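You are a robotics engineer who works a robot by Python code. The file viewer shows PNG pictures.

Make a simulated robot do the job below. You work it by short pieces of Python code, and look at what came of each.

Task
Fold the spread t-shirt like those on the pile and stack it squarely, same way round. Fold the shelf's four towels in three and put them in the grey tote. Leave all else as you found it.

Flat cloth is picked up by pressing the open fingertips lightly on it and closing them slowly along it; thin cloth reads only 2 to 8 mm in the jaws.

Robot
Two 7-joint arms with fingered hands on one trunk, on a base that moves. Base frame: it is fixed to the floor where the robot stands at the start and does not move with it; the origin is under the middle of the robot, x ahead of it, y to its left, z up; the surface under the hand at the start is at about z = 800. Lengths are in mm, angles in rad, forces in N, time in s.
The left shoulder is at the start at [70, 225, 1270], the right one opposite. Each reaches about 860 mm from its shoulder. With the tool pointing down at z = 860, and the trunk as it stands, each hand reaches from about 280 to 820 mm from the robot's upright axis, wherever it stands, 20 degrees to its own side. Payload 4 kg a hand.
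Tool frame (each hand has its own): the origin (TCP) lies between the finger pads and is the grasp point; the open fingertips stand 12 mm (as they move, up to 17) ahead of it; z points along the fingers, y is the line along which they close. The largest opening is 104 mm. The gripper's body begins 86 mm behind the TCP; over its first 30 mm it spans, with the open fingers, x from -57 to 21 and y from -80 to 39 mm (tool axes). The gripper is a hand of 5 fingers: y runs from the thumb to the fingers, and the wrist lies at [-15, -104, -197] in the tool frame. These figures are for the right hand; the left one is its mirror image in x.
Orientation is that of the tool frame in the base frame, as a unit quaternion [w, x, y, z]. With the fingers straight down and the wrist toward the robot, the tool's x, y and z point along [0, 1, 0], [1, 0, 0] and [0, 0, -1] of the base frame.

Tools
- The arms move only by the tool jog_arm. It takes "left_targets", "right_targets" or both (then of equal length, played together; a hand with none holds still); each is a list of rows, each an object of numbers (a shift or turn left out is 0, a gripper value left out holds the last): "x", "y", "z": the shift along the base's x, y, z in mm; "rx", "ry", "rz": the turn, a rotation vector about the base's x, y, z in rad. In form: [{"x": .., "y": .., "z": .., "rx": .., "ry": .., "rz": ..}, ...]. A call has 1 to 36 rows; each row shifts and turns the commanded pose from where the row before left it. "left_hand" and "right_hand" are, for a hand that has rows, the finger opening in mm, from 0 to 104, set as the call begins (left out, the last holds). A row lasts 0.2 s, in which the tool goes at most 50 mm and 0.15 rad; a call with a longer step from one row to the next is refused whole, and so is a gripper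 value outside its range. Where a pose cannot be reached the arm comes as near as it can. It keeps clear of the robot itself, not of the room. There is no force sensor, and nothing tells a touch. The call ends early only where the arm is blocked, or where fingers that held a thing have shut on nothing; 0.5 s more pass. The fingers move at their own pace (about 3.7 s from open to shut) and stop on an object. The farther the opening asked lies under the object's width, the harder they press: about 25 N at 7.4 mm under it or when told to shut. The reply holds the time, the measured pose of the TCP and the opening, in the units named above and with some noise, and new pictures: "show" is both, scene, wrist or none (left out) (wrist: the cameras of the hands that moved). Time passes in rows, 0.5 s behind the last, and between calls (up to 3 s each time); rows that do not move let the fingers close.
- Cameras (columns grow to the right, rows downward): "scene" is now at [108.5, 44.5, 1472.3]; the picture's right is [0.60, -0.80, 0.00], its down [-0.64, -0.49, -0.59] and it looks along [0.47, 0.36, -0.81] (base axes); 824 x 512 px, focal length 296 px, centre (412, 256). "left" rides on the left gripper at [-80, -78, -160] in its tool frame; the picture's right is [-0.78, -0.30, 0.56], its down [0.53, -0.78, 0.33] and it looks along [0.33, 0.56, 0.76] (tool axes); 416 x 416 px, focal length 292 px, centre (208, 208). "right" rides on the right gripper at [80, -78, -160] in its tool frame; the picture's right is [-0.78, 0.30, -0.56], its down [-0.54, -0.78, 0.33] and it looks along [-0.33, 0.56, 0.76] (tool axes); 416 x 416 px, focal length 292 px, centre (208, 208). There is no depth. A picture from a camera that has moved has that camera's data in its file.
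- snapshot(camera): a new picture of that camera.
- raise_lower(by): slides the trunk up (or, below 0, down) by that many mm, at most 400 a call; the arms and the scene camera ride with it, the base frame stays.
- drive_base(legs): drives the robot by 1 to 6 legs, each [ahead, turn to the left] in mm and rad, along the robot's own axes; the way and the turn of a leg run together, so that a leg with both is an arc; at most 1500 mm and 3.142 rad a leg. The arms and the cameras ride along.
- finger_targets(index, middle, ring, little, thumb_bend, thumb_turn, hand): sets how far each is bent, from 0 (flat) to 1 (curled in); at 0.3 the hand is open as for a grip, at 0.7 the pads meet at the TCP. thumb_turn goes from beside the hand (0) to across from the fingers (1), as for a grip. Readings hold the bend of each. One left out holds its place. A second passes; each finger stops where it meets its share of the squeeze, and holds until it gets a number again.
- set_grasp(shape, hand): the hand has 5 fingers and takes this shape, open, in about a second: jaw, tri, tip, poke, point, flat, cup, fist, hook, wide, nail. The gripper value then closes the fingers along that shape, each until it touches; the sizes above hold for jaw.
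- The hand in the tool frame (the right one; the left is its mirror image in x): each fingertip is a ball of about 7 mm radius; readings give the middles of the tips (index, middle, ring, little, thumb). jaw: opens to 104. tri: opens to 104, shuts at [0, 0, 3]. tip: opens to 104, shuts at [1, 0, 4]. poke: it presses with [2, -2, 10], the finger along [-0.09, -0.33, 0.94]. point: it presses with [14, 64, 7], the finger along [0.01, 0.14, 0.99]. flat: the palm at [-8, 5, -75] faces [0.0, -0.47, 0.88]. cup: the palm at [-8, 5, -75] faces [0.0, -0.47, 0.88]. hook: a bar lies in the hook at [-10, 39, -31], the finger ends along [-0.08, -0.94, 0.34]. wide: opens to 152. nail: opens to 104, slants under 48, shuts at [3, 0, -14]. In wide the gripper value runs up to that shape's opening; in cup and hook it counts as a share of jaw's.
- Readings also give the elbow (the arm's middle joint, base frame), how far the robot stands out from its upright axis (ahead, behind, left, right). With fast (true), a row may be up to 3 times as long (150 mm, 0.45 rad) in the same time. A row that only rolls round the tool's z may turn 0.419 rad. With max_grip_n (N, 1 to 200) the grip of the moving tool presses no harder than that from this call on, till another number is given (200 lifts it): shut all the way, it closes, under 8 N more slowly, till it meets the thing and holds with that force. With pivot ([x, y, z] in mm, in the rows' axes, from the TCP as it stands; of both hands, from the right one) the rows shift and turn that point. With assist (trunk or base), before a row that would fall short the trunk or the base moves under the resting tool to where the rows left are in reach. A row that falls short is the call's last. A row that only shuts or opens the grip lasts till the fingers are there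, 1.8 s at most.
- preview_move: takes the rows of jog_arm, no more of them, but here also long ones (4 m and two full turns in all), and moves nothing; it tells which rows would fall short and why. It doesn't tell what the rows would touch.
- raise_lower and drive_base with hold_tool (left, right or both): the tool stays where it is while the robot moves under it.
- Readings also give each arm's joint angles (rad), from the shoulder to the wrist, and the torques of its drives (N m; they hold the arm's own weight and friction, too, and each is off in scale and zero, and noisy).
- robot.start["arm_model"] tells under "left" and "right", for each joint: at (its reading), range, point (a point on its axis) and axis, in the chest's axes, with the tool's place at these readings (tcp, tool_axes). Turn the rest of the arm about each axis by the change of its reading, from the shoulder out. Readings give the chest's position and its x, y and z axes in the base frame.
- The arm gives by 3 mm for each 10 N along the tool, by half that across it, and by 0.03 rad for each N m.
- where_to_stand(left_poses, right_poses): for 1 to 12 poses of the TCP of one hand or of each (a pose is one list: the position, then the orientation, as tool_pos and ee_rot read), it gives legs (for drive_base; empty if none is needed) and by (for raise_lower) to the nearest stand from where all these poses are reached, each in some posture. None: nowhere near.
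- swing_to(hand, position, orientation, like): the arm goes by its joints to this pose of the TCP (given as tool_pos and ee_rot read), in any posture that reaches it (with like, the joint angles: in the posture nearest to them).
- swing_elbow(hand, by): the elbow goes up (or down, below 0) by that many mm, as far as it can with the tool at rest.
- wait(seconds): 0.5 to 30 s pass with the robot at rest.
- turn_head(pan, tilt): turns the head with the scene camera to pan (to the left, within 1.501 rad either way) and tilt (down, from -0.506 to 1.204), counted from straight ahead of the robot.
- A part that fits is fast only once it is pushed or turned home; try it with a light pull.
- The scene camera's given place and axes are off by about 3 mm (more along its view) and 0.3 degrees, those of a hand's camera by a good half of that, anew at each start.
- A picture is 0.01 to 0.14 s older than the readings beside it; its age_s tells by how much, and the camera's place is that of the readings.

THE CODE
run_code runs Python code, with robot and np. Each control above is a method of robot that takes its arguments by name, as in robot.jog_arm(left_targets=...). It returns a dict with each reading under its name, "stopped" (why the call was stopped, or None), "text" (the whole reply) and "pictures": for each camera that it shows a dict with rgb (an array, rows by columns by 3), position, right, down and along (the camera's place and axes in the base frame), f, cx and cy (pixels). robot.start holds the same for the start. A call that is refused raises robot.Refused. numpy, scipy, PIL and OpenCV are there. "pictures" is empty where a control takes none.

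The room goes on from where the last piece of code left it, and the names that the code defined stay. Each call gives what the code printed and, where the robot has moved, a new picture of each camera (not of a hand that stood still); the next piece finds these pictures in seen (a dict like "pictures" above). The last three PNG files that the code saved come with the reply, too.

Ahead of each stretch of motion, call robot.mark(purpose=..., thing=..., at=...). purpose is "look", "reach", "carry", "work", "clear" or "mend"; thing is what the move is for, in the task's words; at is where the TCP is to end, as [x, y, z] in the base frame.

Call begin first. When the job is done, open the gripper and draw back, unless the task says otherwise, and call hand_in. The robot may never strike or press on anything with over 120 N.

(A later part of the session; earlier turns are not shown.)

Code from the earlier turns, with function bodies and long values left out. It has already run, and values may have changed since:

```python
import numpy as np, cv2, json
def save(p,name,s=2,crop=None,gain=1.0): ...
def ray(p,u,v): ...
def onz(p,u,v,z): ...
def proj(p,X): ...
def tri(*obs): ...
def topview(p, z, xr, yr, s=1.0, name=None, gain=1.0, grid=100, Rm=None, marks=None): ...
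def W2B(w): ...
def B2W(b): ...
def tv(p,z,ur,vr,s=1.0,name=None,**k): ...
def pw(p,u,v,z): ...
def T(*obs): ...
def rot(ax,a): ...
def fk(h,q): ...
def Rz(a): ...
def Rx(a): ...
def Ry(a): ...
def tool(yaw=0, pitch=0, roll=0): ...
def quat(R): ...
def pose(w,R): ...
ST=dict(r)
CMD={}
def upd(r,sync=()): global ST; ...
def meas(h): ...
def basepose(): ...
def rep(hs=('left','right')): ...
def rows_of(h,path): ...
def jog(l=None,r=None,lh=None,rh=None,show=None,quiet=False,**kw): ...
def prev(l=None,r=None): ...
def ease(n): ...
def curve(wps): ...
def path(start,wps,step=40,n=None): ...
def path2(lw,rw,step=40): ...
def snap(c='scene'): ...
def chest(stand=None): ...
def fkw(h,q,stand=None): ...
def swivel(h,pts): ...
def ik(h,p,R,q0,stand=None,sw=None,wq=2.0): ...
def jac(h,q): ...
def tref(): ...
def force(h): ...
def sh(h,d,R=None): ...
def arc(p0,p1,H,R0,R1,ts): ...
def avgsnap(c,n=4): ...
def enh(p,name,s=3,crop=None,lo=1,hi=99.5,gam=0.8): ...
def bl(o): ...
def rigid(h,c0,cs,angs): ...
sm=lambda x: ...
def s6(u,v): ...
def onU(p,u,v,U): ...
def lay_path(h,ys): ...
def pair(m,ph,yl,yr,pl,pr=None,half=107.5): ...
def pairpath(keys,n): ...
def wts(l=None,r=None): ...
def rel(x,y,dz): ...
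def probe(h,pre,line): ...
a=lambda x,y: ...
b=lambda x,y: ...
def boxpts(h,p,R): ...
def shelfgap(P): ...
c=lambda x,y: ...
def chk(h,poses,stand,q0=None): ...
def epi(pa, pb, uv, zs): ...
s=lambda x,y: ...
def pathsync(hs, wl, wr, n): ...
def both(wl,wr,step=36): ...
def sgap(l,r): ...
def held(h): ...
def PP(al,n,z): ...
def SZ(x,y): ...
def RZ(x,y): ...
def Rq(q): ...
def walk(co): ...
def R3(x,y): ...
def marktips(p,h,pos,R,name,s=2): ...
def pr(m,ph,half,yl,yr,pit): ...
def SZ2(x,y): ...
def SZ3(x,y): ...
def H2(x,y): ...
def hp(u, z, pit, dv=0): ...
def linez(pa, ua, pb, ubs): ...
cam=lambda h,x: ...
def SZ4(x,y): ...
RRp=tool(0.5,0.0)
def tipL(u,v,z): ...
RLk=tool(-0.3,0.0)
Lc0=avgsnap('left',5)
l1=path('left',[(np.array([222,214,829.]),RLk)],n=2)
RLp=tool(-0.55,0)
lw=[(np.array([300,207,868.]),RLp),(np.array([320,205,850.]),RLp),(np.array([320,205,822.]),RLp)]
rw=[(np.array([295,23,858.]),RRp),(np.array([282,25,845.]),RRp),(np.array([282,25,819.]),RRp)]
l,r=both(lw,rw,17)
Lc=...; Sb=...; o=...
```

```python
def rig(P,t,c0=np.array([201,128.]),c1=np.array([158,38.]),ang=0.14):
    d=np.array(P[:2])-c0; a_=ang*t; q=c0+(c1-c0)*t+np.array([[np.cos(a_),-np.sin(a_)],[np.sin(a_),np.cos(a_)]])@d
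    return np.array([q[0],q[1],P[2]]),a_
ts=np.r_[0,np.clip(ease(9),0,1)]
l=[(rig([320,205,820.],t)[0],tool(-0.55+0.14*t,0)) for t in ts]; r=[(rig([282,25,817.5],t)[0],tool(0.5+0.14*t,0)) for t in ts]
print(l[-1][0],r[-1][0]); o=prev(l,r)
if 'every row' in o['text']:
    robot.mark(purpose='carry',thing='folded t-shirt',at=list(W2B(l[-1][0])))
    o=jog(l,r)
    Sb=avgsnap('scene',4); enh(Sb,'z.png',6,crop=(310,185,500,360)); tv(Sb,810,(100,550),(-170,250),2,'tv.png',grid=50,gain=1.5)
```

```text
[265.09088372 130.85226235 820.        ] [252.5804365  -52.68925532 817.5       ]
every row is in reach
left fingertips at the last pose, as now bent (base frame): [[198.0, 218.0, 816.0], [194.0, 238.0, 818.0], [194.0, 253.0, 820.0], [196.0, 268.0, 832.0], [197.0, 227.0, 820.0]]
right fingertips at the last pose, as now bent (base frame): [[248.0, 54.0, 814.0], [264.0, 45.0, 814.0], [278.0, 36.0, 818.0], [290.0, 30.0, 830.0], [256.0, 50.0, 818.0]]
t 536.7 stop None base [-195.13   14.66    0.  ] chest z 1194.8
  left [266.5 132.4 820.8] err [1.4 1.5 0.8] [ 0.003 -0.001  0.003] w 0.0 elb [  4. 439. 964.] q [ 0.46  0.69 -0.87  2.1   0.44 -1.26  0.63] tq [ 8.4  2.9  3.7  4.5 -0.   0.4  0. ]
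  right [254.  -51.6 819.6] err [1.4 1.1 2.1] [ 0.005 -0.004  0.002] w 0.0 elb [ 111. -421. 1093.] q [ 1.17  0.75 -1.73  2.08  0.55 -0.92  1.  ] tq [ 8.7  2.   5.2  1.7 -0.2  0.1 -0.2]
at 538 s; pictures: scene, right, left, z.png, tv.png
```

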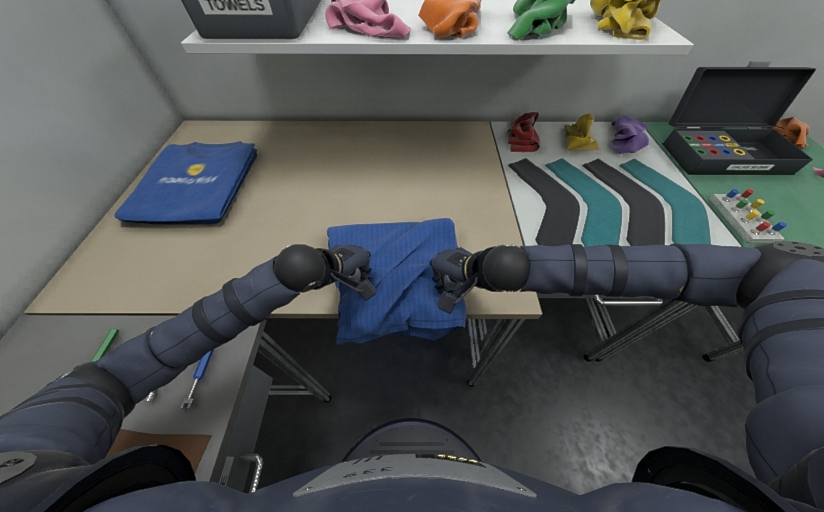

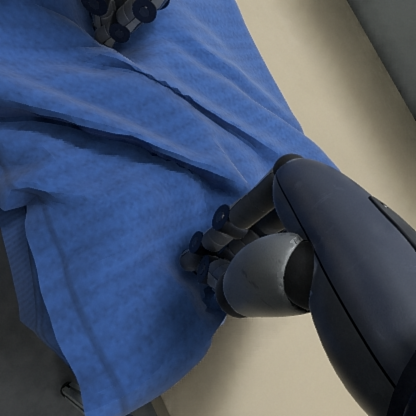

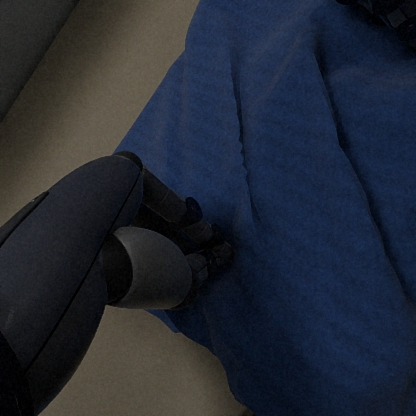

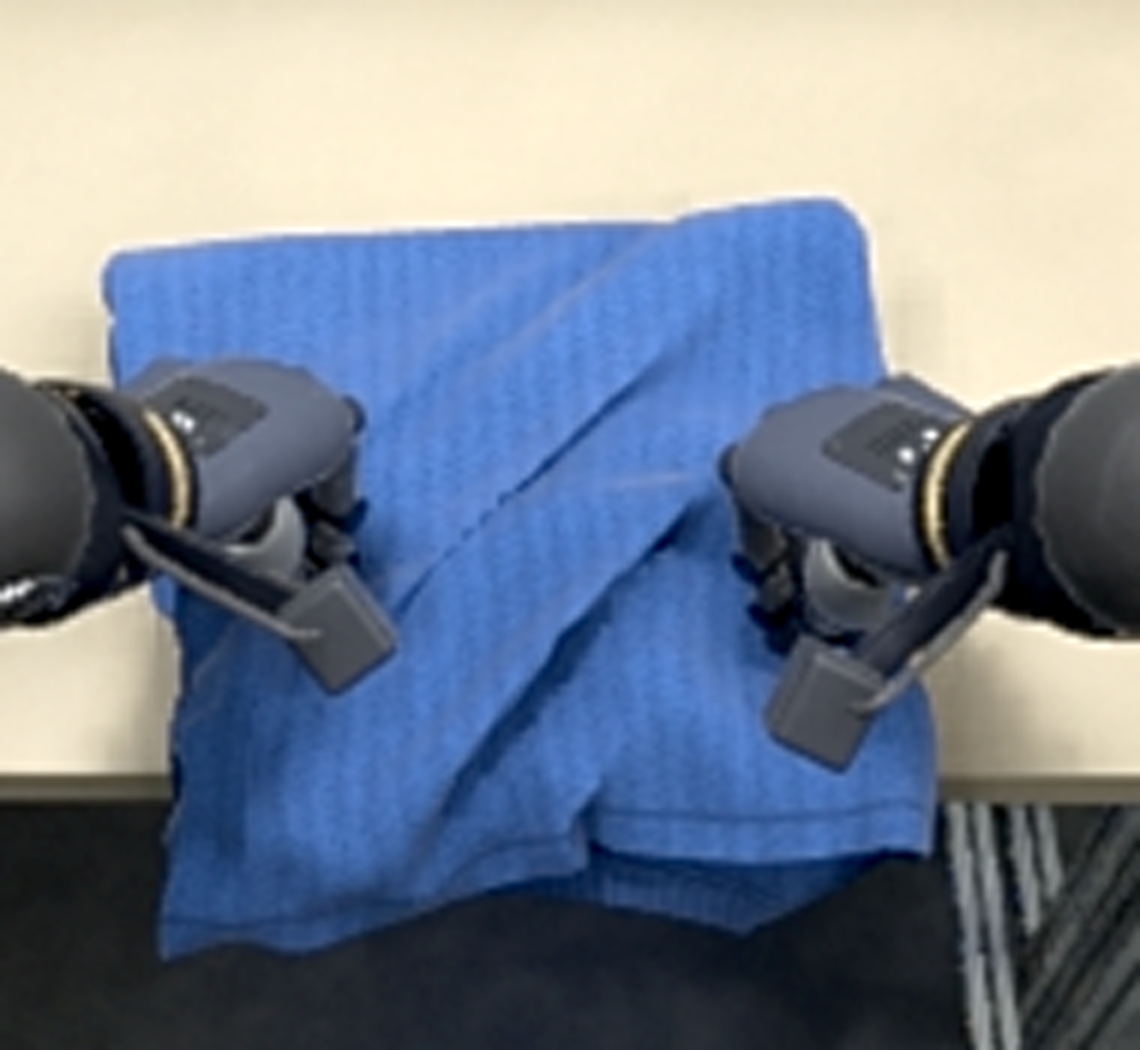

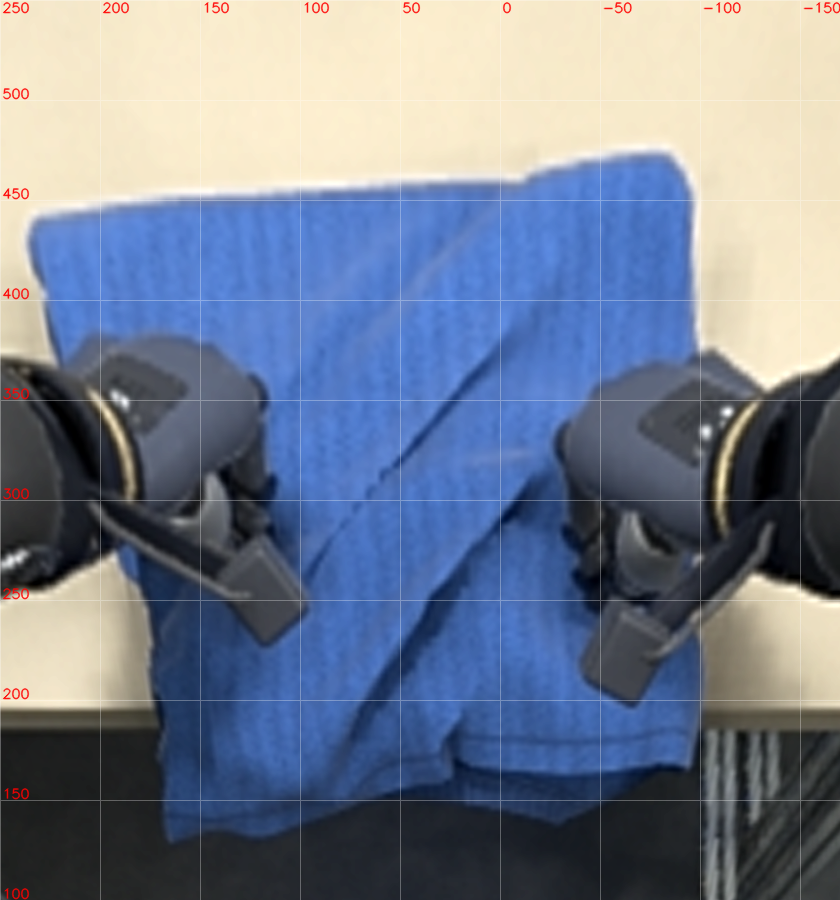

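```python
robot.mark(purpose='reach',thing='folded t-shirt edge',at=list(W2B([150,140,800])))
lw=[(np.array([265,131,850.]),tool(-0.41,0.02)),(np.array([215,150,895.]),tool(-0.3,0.4))]
rw=[(np.array([252,-53,850.]),tool(0.64,0.02)),(np.array([210,-80,895.]),tool(0.35,0.4))]
l,r=both(lw,rw,28); o=prev(l,r)
if 'every row' in o['text']:
    o=jog(l,r,lh=60,rh=60)
    Lc=avgsnap('left',6); Rc=avgsnap('right',3); Sb=avgsnap('scene',4)
    enh(Sb,'z.png',6,crop=(310,185,500,360)); enh(Lc,'l.png',2.5); enh(Rc,'r.png',2.5)
```

```text
every row is in reach
left fingertips at the last pose, as now bent (base frame): [[146.0, 216.0, 893.0], [140.0, 236.0, 893.0], [137.0, 249.0, 894.0], [133.0, 265.0, 907.0], [143.0, 225.0, 896.0]]
right fingertips at the last pose, as now bent (base frame): [[221.0, 14.0, 892.0], [236.0, 0.0, 892.0], [244.0, -12.0, 895.0], [251.0, -25.0, 907.0], [228.0, 8.0, 896.0]]
t 540.0 stop None base [-195.13   14.66    0.  ] chest z 1196.6
  left [215.4 150.9 894.9] err [ 0.4  0.9 -0.1] [-0.005  0.003 -0.002] w 57.8 elb [-86. 488. 982.] q [ 0.11  0.89 -0.77  2.5  -0.09 -1.1   0.95] tq [ 5.5  5.4  3.4  5.1 -0.7  0.5 -0. ]
  right [211.1 -79.3 895.3] err [1.1 0.7 0.3] [-0.002 -0.004  0.003] w 59.4 elb [  47. -462. 1066.] q [ 0.92  0.93 -1.67  2.48 -0.2  -1.27  1.45] tq [ 7.9  2.   5.3  3.  -0.8  0.1 -0.1]
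at 540 s; pictures: scene, right, left, z.png, l.png, r.png
```

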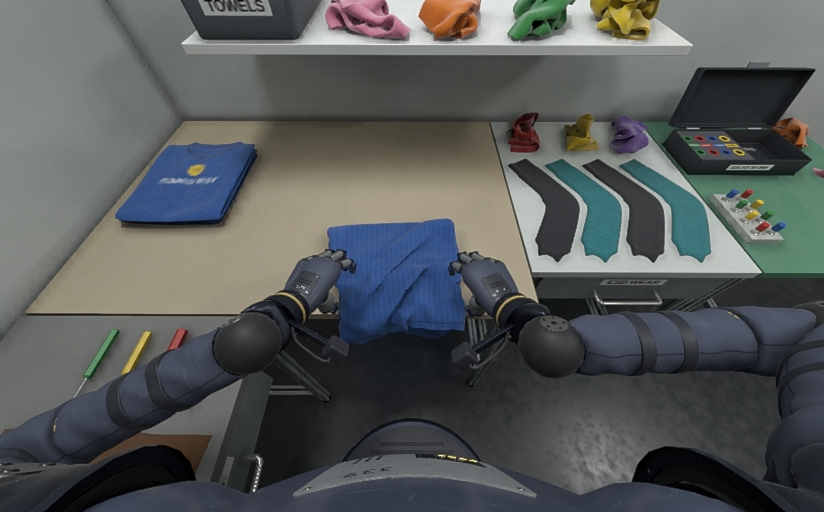

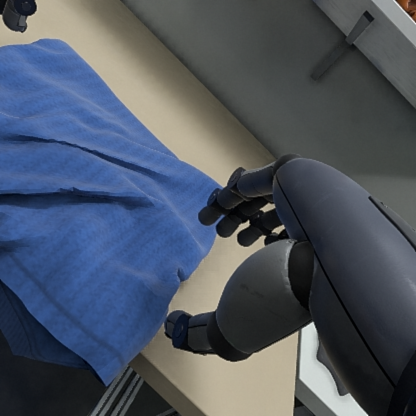

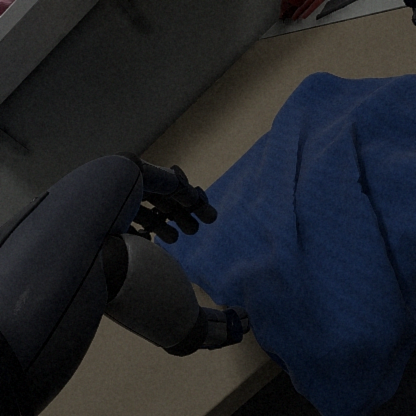

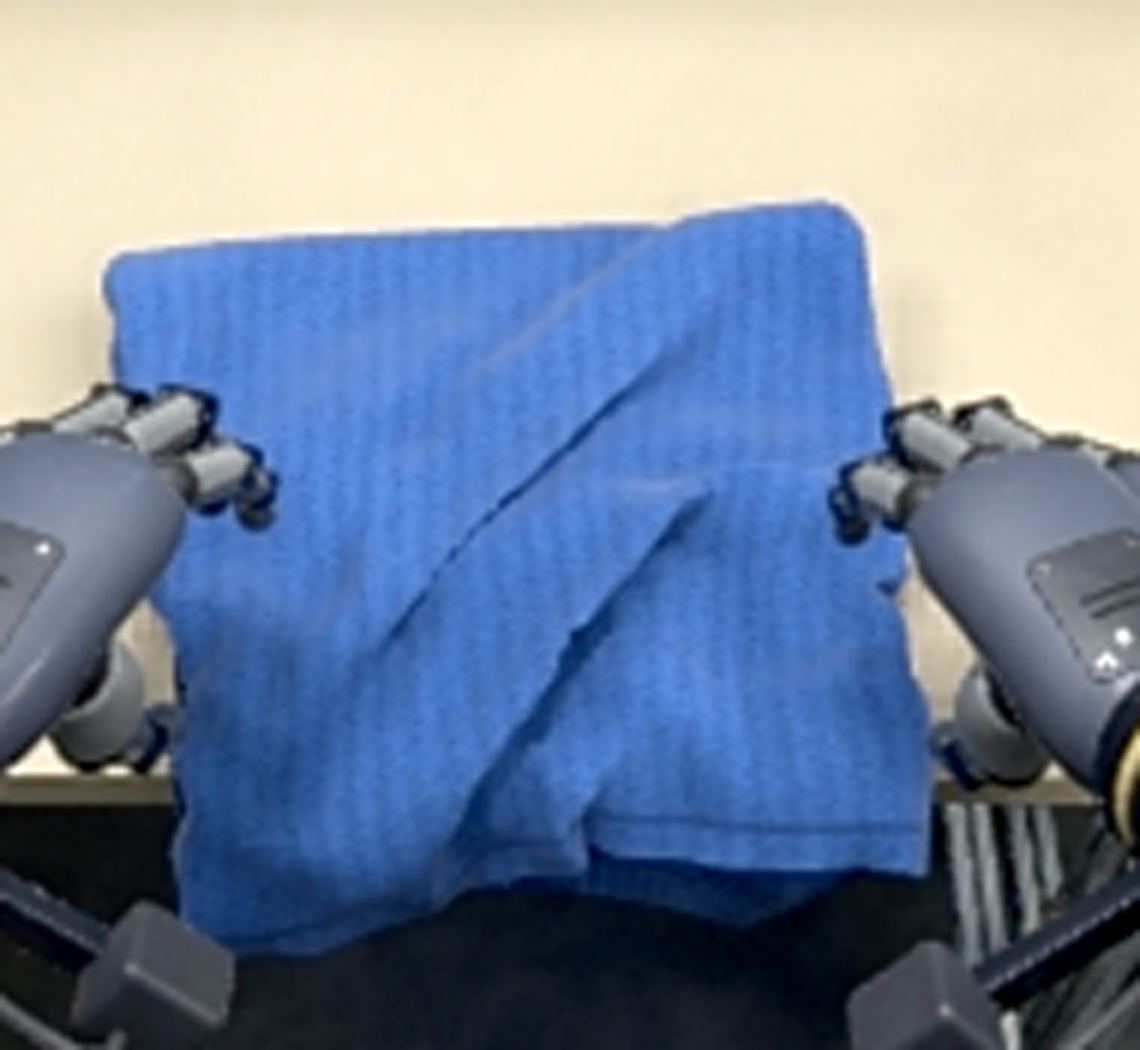

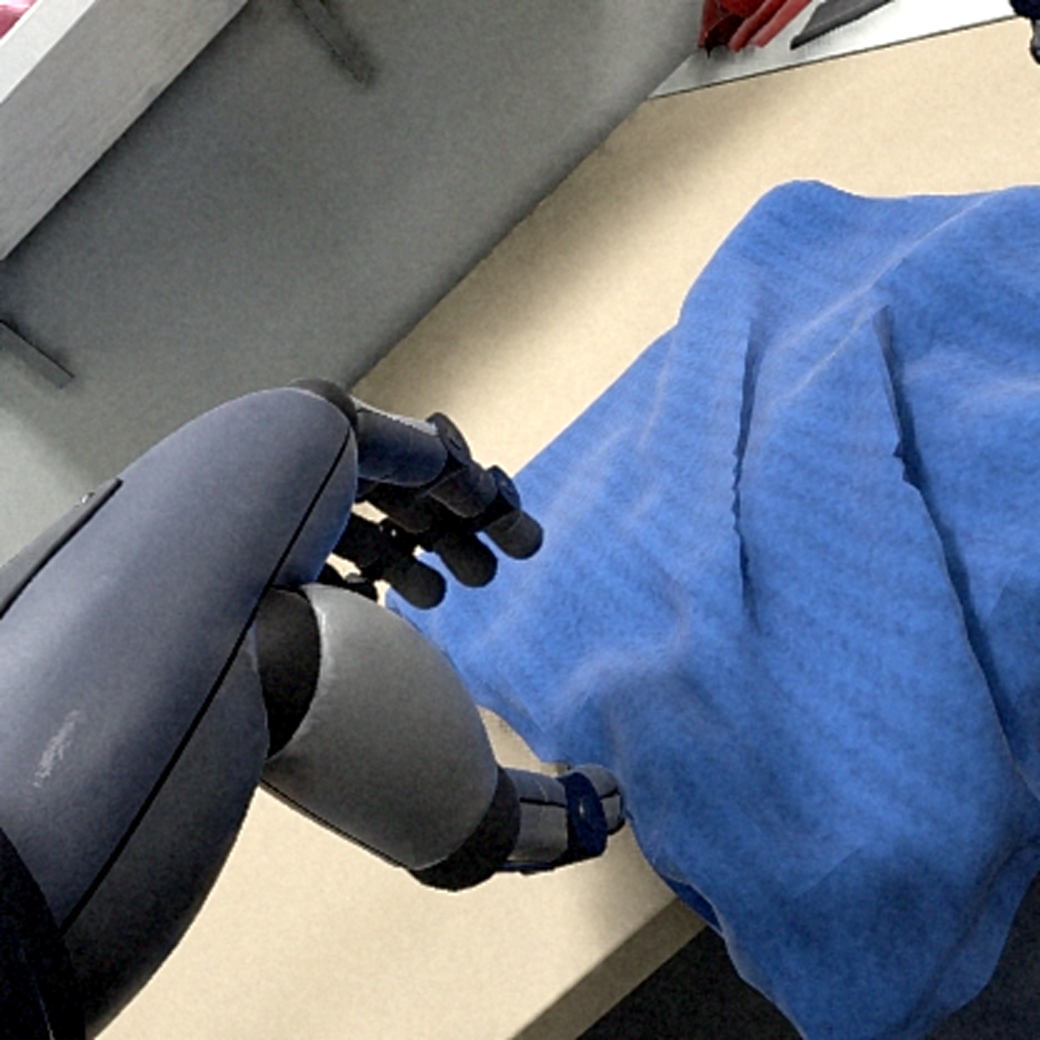

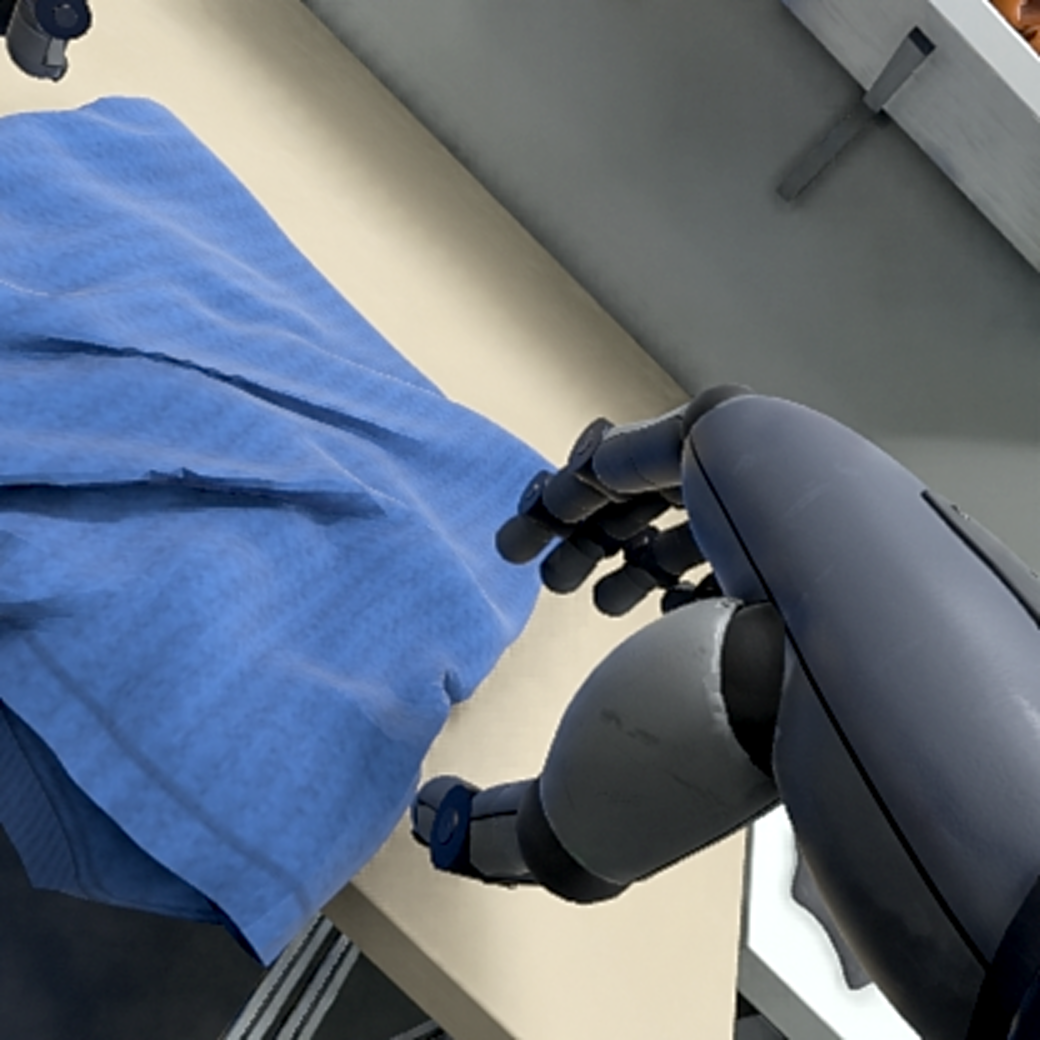

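```python
def SZ5(x,y): return (310+(x+.5)/6-.5,185+(y+.5)/6-.5)
print('fold R',T((Sb,*SZ5(840,205)),(Lc,*RZ(790,183))))
print('fold L',T((Sb,*SZ5(112,260)),(Rc,*RZ(140,100))))
print('fold notch',T((Sb,*SZ5(672,224)),(Rc,*RZ(447,398)),(Lc,*RZ(678,322))))
print('pleat kink',T((Sb,*SZ5(572,632)),(Rc,*RZ(183,471)),(Lc,*RZ(897,457))))
print('pleat end',T((Sb,*SZ5(705,490)),(Rc,*RZ(385,510)),(Lc,*RZ(885,308))))
print('hem R',T((Sb,*SZ5(925,877)),(Rc,*RZ(265,965))))
print('collar tip R',T((Sb,*SZ5(742,928)),(Rc,*RZ(35,887))))
print('notch R',T((Sb,*SZ5(885,587)),(Rc,*RZ(447,685))))
```

```text
fold R (array([441.5, -82.3, 840.6]), [3.4, 3.4])
fold L (array([409.6, 227.2, 838.8]), [5.6, 5.6])
fold notch (array([441.8,   4.3, 825.6]), [14.0, 11.6, 2.8])
pleat kink (array([240.8,  31.6, 834.8]), [1.5, 1.7, 0.3])
pleat end (array([299.6, -19. , 838.6]), [1.1, 1.1, 0.8])
hem R (array([162.9, -92.7, 802.4]), [0.7, 0.7])
collar tip R (array([162.8, -32.3, 749.4]), [0.9, 0.9])
notch R (array([267.4, -84.7, 823.5]), [1.1, 1.1])
at 540 s; pictures: none, as the robot has not moved
```

```python
robot.mark(purpose='mend',thing='t-shirt hem',at=list(W2B([100,152,800])))
lw=[(np.array([150,152,880.]),tool(-0.15,0.9)),(np.array([100,152,805.]),tool(0.0,1.4))]
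rw=[(np.array([150,-70,885.]),tool(0.15,0.9)),(np.array([105,-62,815.]),tool(0.0,1.33))]
l,r=both(lw,rw,36); print(len(l)); o=prev(l,r)
print([round(np.linalg.norm(cam('left',a_)-cam('right',b_))) for a_,b_ in zip(l,r)])
for h,x in(('left',l),('right',r)):
    print([ (p_+R_@np.array([0,-48,2])).round().tolist() for p_,R_ in x[::2]])
```

```text
10
left hand would fall short: row 2 (row 2: joint 4 at its end (1 is at the shoulder); short by 8.0 mm and 0.052 rad; another posture of the arm reaches the last pose; with assist the robot looks for a place from which the rows are in reach)
left fingertips at the last pose, as now bent (base frame): [[45.0, 178.0, 840.0], [39.0, 194.0, 840.0], [29.0, 207.0, 842.0], [11.0, 217.0, 846.0], [30.0, 178.0, 767.0]]
right fingertips at the last pose, as now bent (base frame): [[131.0, -5.0, 850.0], [137.0, -21.0, 850.0], [140.0, -38.0, 852.0], [136.0, -56.0, 856.0], [116.0, -18.0, 778.0]]
[162, 154, 144, 131, 117, 102, 87, 73, 62, 58]
[[169.0, 162.0, 873.0], [145.0, 160.0, 860.0], [123.0, 156.0, 842.0], [106.0, 154.0, 810.0], [95.0, 152.0, 766.0]]
[[165.0, -93.0, 873.0], [142.0, -84.0, 861.0], [123.0, -75.0, 847.0], [107.0, -68.0, 818.0], [97.0, -63.0, 776.0]]
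at 540 s; pictures: scene
```

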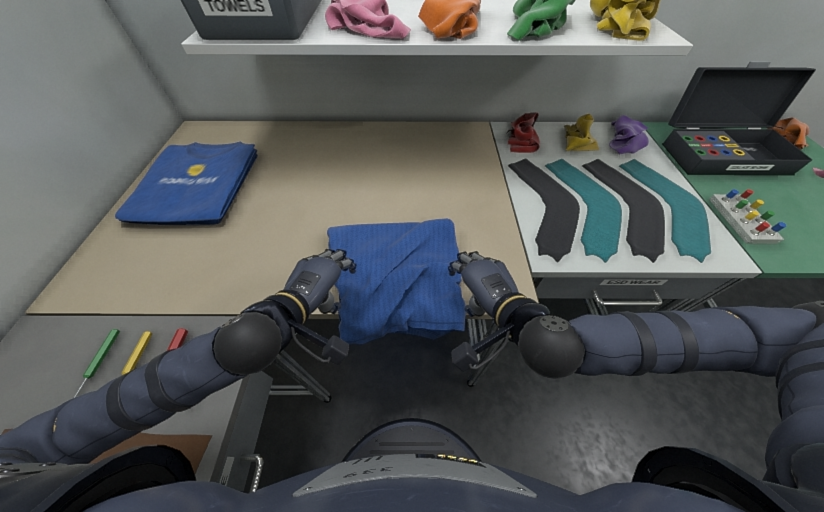

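```python
lw=[(np.array([200,151,886.]),tool(-0.25,0.72)),(np.array([140,152,868.]),tool(-0.18,1.1)),(np.array([100,152,800.]),tool(-0.15,1.42))]
rw=[(np.array([196,-75,888.]),tool(0.28,0.72)),(np.array([142,-68,872.]),tool(0.18,1.1)),(np.array([108,-62,818.]),tool(0.15,1.33))]
l,r=both(lw,rw,38); print(len(l)); o=prev(l,r)
g=[round(np.linalg.norm(cam('left',a_)-cam('right',b_))) for a_,b_ in zip(l,r)]; print(g)
if 'every row' in o['text'] and min(g)>80:
    o=jog(l,r,lh=70,rh=50)
    Lc=avgsnap('left',6); Rc=avgsnap('right',3); Sb=avgsnap('scene',4)
    enh(Sb,'z.png',6,crop=(310,215,500,390)); enh(Lc,'l.png',2.5); enh(Rc,'r.png',2.5)
```

```text
9
every row is in reach
left fingertips at the last pose, as now bent (base frame): [[44.0, 176.0, 836.0], [40.0, 193.0, 836.0], [32.0, 208.0, 837.0], [16.0, 220.0, 841.0], [31.0, 179.0, 762.0]]
right fingertips at the last pose, as now bent (base frame): [[132.0, -3.0, 853.0], [141.0, -17.0, 853.0], [146.0, -34.0, 855.0], [145.0, -52.0, 859.0], [119.0, -18.0, 780.0]]
[164, 163, 159, 150, 138, 125, 118, 114, 112]
t 542.8 stop stopped in row 9 (left hand): the arm was blocked; the commanded pose is now the measured one base [-195.13   14.66    0.  ] chest z 1195.3
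  left [101.2 151.3 803.6] err [ 1.2 -0.7  3.6] [ 0.002  0.009 -0.005] w 68.6 elb [-222.  410.  929.] q [-0.39  0.59 -0.94  1.64 -2.37 -1.4   2.43] tq [-1.6  4.2  0.2  5.3 -0.6 -0.7 -0. ]
  right [109.5 -62.2 820.1] err [ 1.5 -0.2  2.1] [ 0.     0.004 -0.001] w 50.2 elb [ -63. -378.  917.] q [ 0.22  0.59 -1.8   1.75 -1.83 -1.74  1.98] tq [ 3.5  1.9  2.   3.8 -0.8 -0.3 -0.1]
clock: 542.8
left_tool_pos: [34.5, 178.7, 803.6]
left_ee_rot: [0.399, 0.469, 0.6, 0.511]
left_grip_width: 68.6
left_shape: jaw
left_bend: [0.43, 0.43, 0.43, 0.43, 0.44, 0.99]
left_fingertips: [[-5.7, 41.8, 4.1], [10.8, 42.4, 3.9], [26.4, 43.2, -0.3], [43.6, 44.6, -12.8], [-0.6, -43.1, 2.7]]
left_joint angles: [-0.393, 0.588, -0.942, 1.644, -2.365, -1.4, 2.433]
left_joint torques: [-1.55, 4.16, 0.24, 5.34, -0.57, -0.72, -0.02]
left_elbow: [-364.0, 291.0, 929.0]
right_tool_pos: [125.1, -14.8, 820.1]
right_ee_rot: [0.301, 0.386, 0.687, 0.537]
right_grip_width: 50.2
right_shape: jaw
right_bend: [0
at 543 s; pictures: scene, right, left, z.png, l.png, r.png
```

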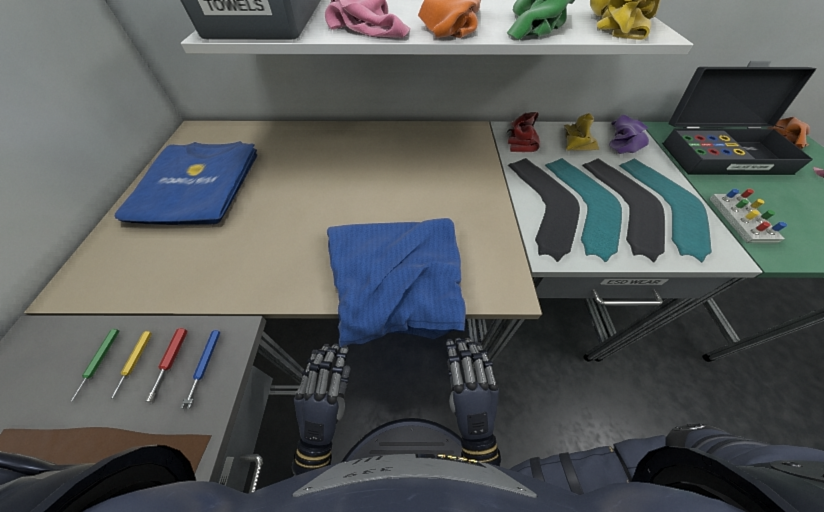

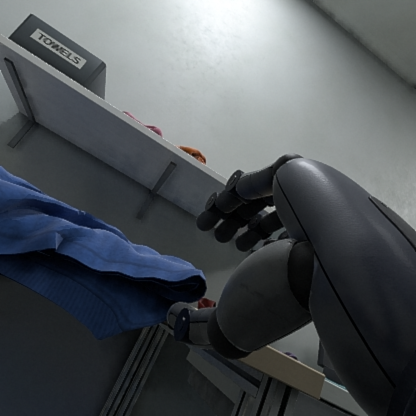

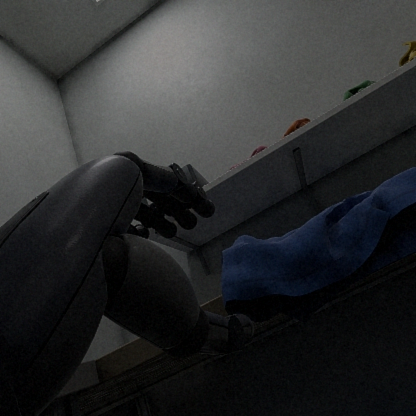

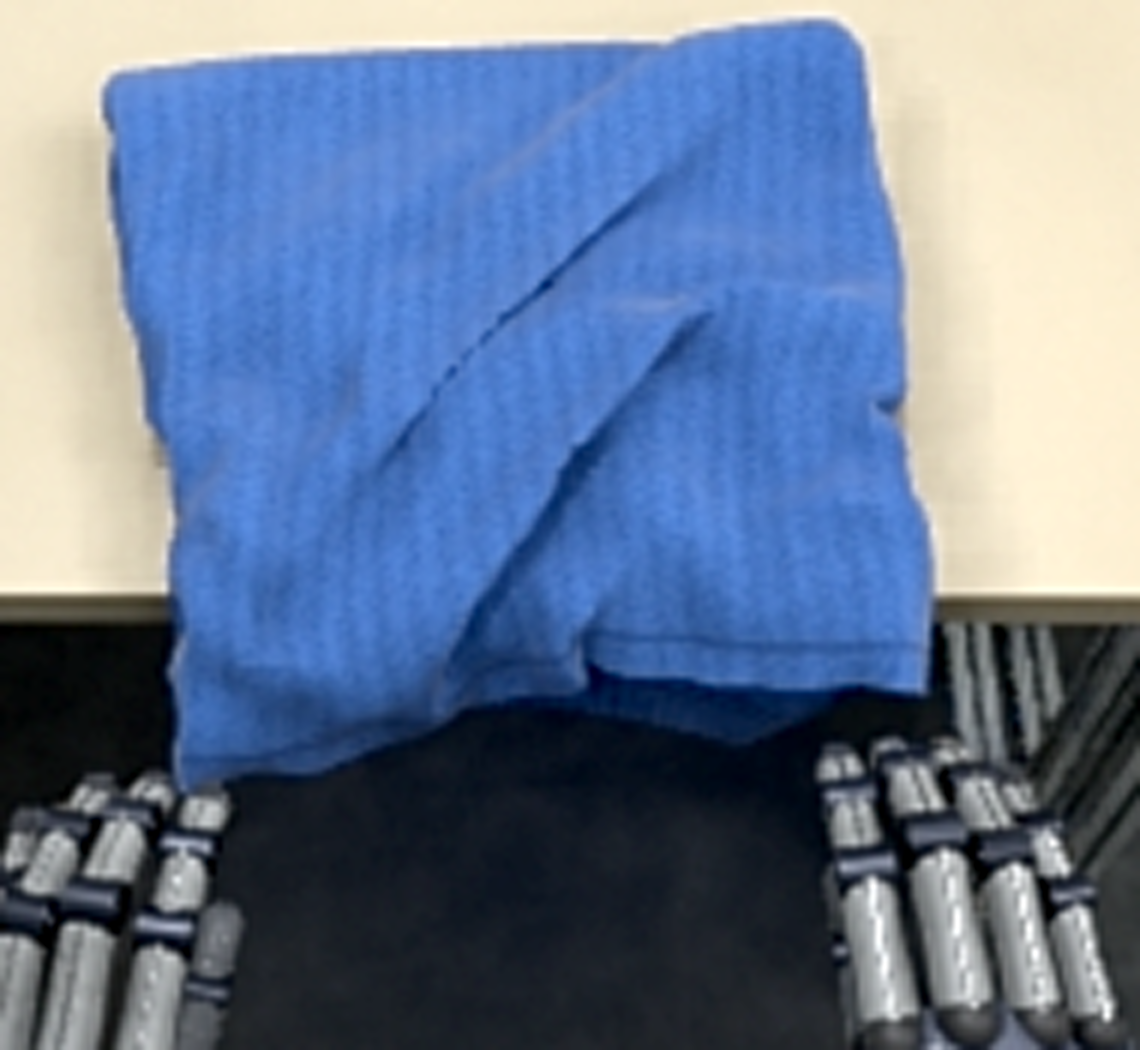

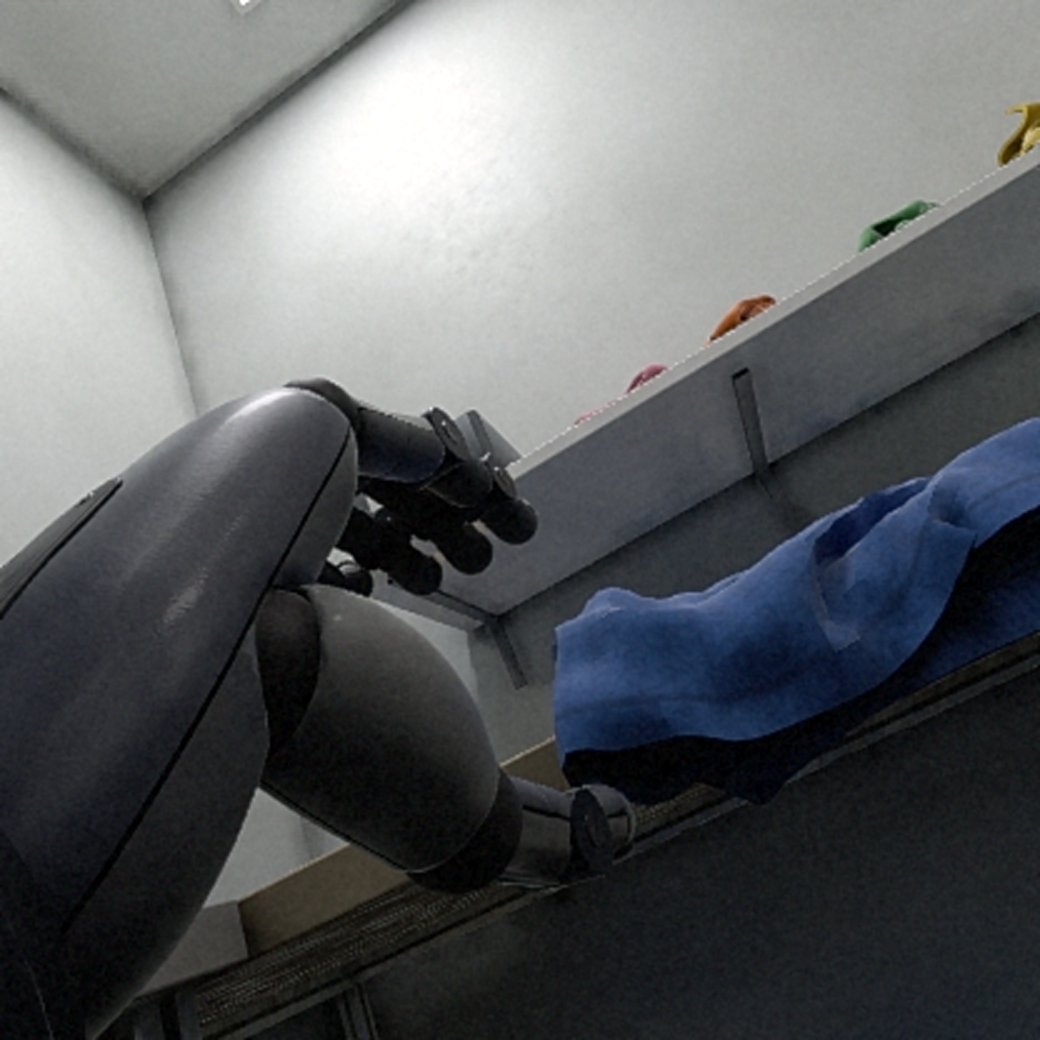

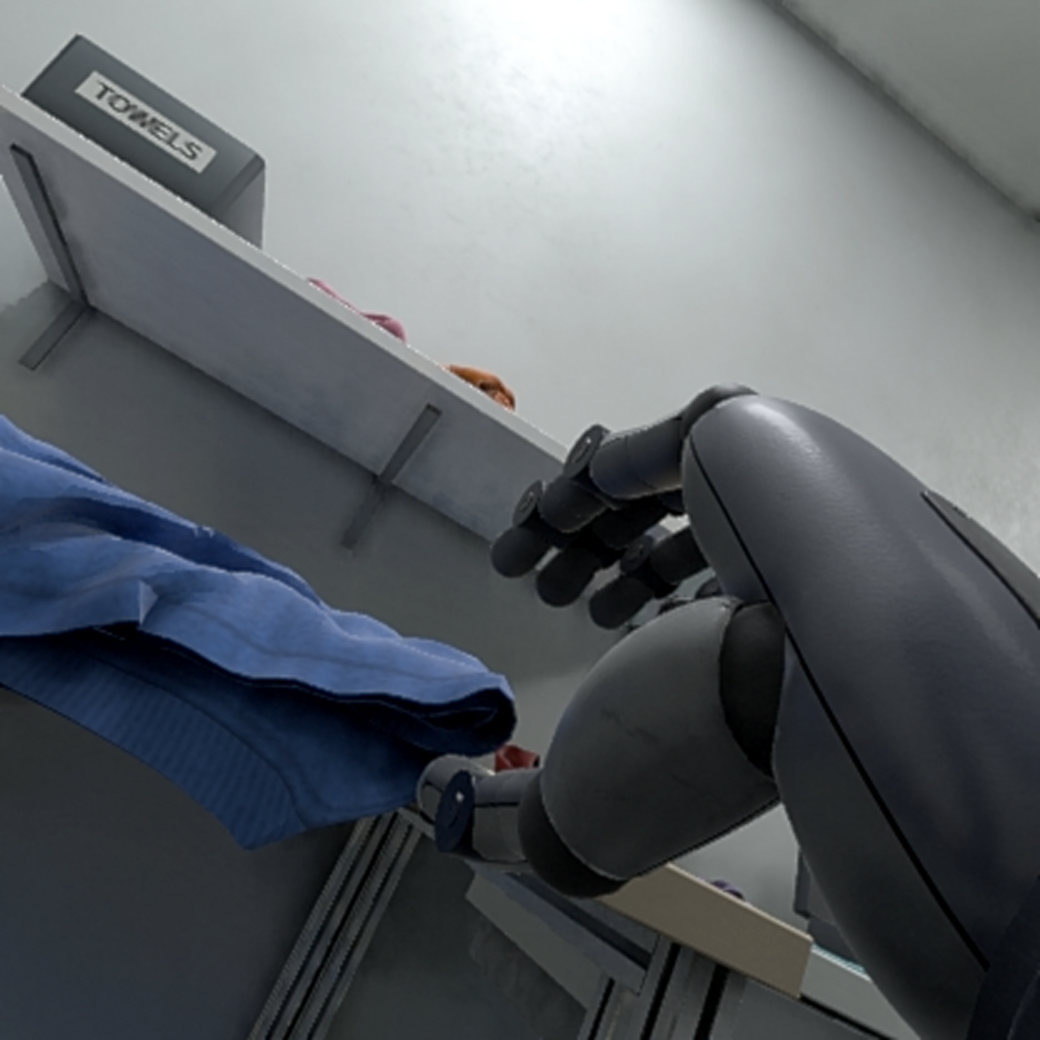

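```python
def SZ6(x,y): return (310+(x+.5)/6-.5,215+(y+.5)/6-.5)
print('hem L corner',T((Sb,*SZ6(185,790)),(Lc,*RZ(565,752))))
print('hem kink',T((Sb,*SZ6(585,680)),(Lc,*RZ(975,545)),(Rc,*RZ(140,625))))
print('hem R corner',T((Sb,*SZ6(922,692)),(Rc,*RZ(510,690))))
hemS=[SZ6(185,790),SZ6(320,773),SZ6(450,718)]
for uv in [(650,742),(750,738),(850,700)]: print('hemL',linez(Lc,RZ(*uv),Sb,hemS))
for U_ in (140,155,170,185):
    print(U_,'flapL',onU(Lc,*RZ(640,800),U_).round(),'tipL',onU(Lc,*RZ(762,803),U_).round(),'| R flap',onU(Rc,*RZ(480,752),U_).round(),onU(Rc,*RZ(380,722),U_).round(),'R sh edge',onU(Rc,*RZ(400,808),U_).round(),'outer',onU(Rc,*RZ(400,700),U_).round())
enh(Lc,'l.png',6,crop=(200,200,400,350),gam=0.55); enh(Rc,'r.png',6,crop=(40,220,240,360),gam=0.55)
```

```text
hem L corner (array([135. , 165. , 784.3]), [0.6, 0.6])
hem kink (array([174.2,  27.5, 788.6]), [2.1, 2.2, 1.1])
hem R corner (array([157.5, -85.7, 821.5]), [3.6, 3.6])
hemL (array([355., 184., 800.]), np.float64(87.8))
hemL (array([720., 161., 800.]), np.float64(171.8))
hemL (array([897.,  49., 800.]), np.float64(203.2))
140 flapL [140. 152. 764.] tipL [140. 122. 750.] | R flap [140. -76. 798.] [140. -46. 793.] R sh edge [140. -62. 775.] outer [140. -48. 801.]
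155 flapL [155. 156. 765.] tipL [155. 123. 750.] | R flap [155. -81. 799.] [155. -48. 794.] R sh edge [155. -66. 774.] outer [155. -50. 802.]
170 flapL [170. 159. 765.] tipL [170. 125. 750.] | R flap [170. -86. 800.] [170. -51. 794.] R sh edge [170. -69. 774.] outer [170. -53. 803.]
185 flapL [185. 163. 766.] tipL [185. 126. 749.] | R flap [185. -90. 801.] [185. -53. 795.] R sh edge [185. -73. 773.] outer [185. -56. 804.]
at 543 s; pictures: l.png, r.png
```

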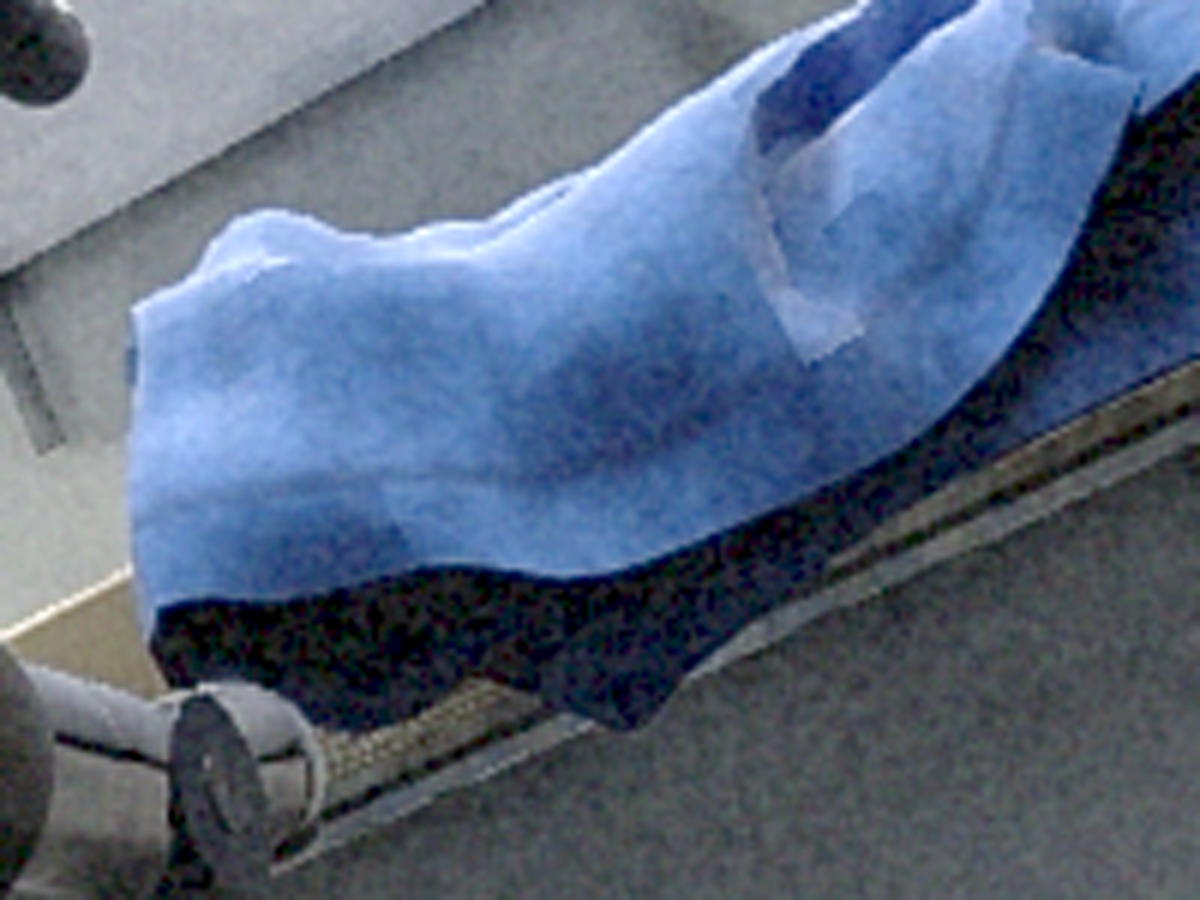

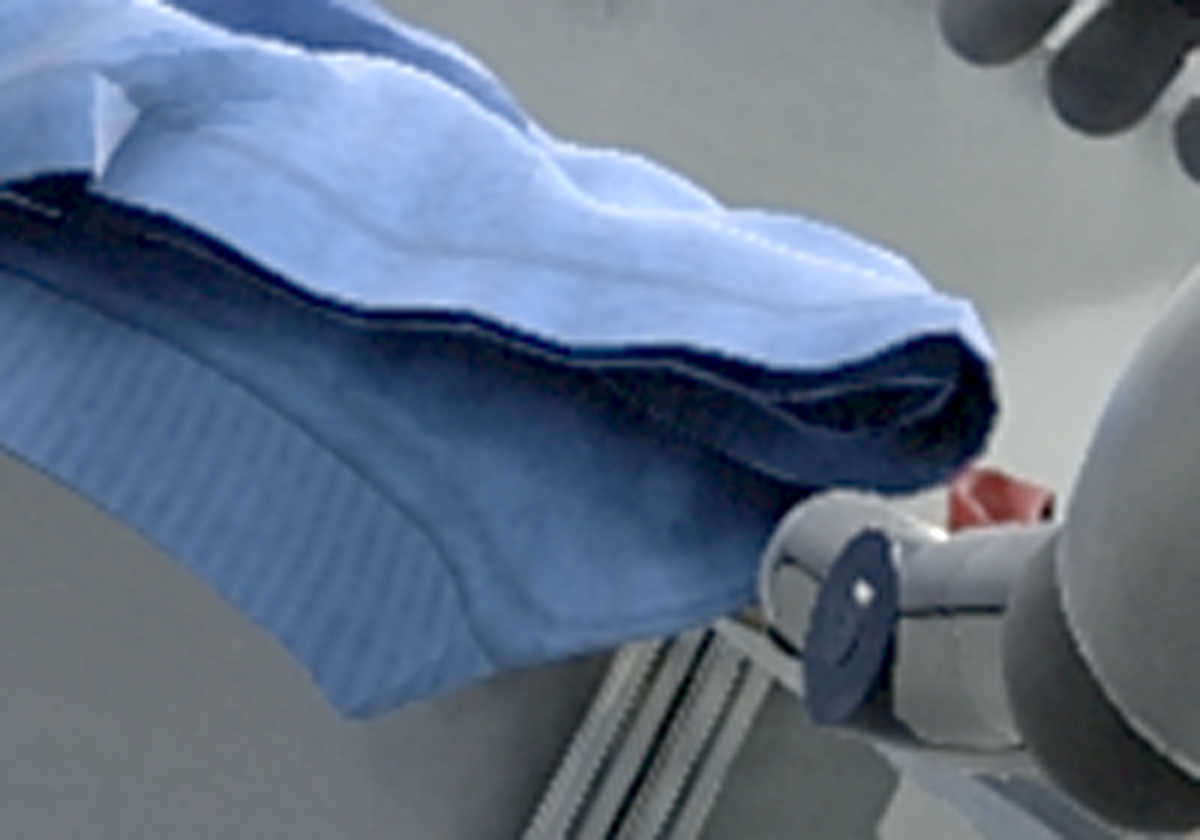

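```python
RLg=tool(-0.15,1.2); RRg=tool(0.15,1.2)
lw=[(np.array([122,150,800.]),tool(-0.15,1.3)),(np.array([153,148,799.]),RLg)]
rw=[(np.array([142,-66,813.]),tool(0.15,1.25)),(np.array([181,-68,812.]),RRg)]
l,r=both(lw,rw,16); print(len(l)); o=prev(l,r)
if 'every row' in o['text']:
    robot.mark(purpose='mend',thing='t-shirt hem',at=list(W2B([153,148,799])))
    o=jog(l,r,lh=86,rh=44)
    Lc=avgsnap('left',6); Rc=avgsnap('right',3)
    enh(Lc,'l.png',2.5,gam=0.6); enh(Rc,'r.png',2.5,gam=0.6)
```

```text
7
every row is in reach
left fingertips at the last pose, as now bent (base frame): [[103.0, 195.0, 837.0], [99.0, 212.0, 837.0], [92.0, 227.0, 840.0], [76.0, 239.0, 845.0], [71.0, 193.0, 758.0]]
right fingertips at the last pose, as now bent (base frame): [[203.0, 21.0, 841.0], [212.0, 7.0, 841.0], [218.0, -10.0, 843.0], [217.0, -28.0, 849.0], [185.0, 3.0, 781.0]]
t 544.8 stop None base [-195.13   14.66    0.  ] chest z 1195.6
  left [153.1 149.  799.4] err [0.1 1.  0.4] [-0.005 -0.002  0.003] w 85.0 elb [-212.  418.  932.] q [-0.37  0.62 -0.88  1.8  -2.14 -1.11  2.31] tq [-0.8  3.3  0.6  6.  -0.9 -0.9  0.1]
  right [181.4 -67.7 812.5] err [0.4 0.3 0.5] [-0.001 -0.007 -0.003] w 43.2 elb [ -34. -388.  932.] q [ 0.34  0.63 -1.73  1.8  -1.61 -1.58  2.01] tq [ 4.6  1.4  3.1  4.1 -0.8 -0.5 -0. ]
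at 545 s; pictures: scene, right, left, l.png, r.png
```

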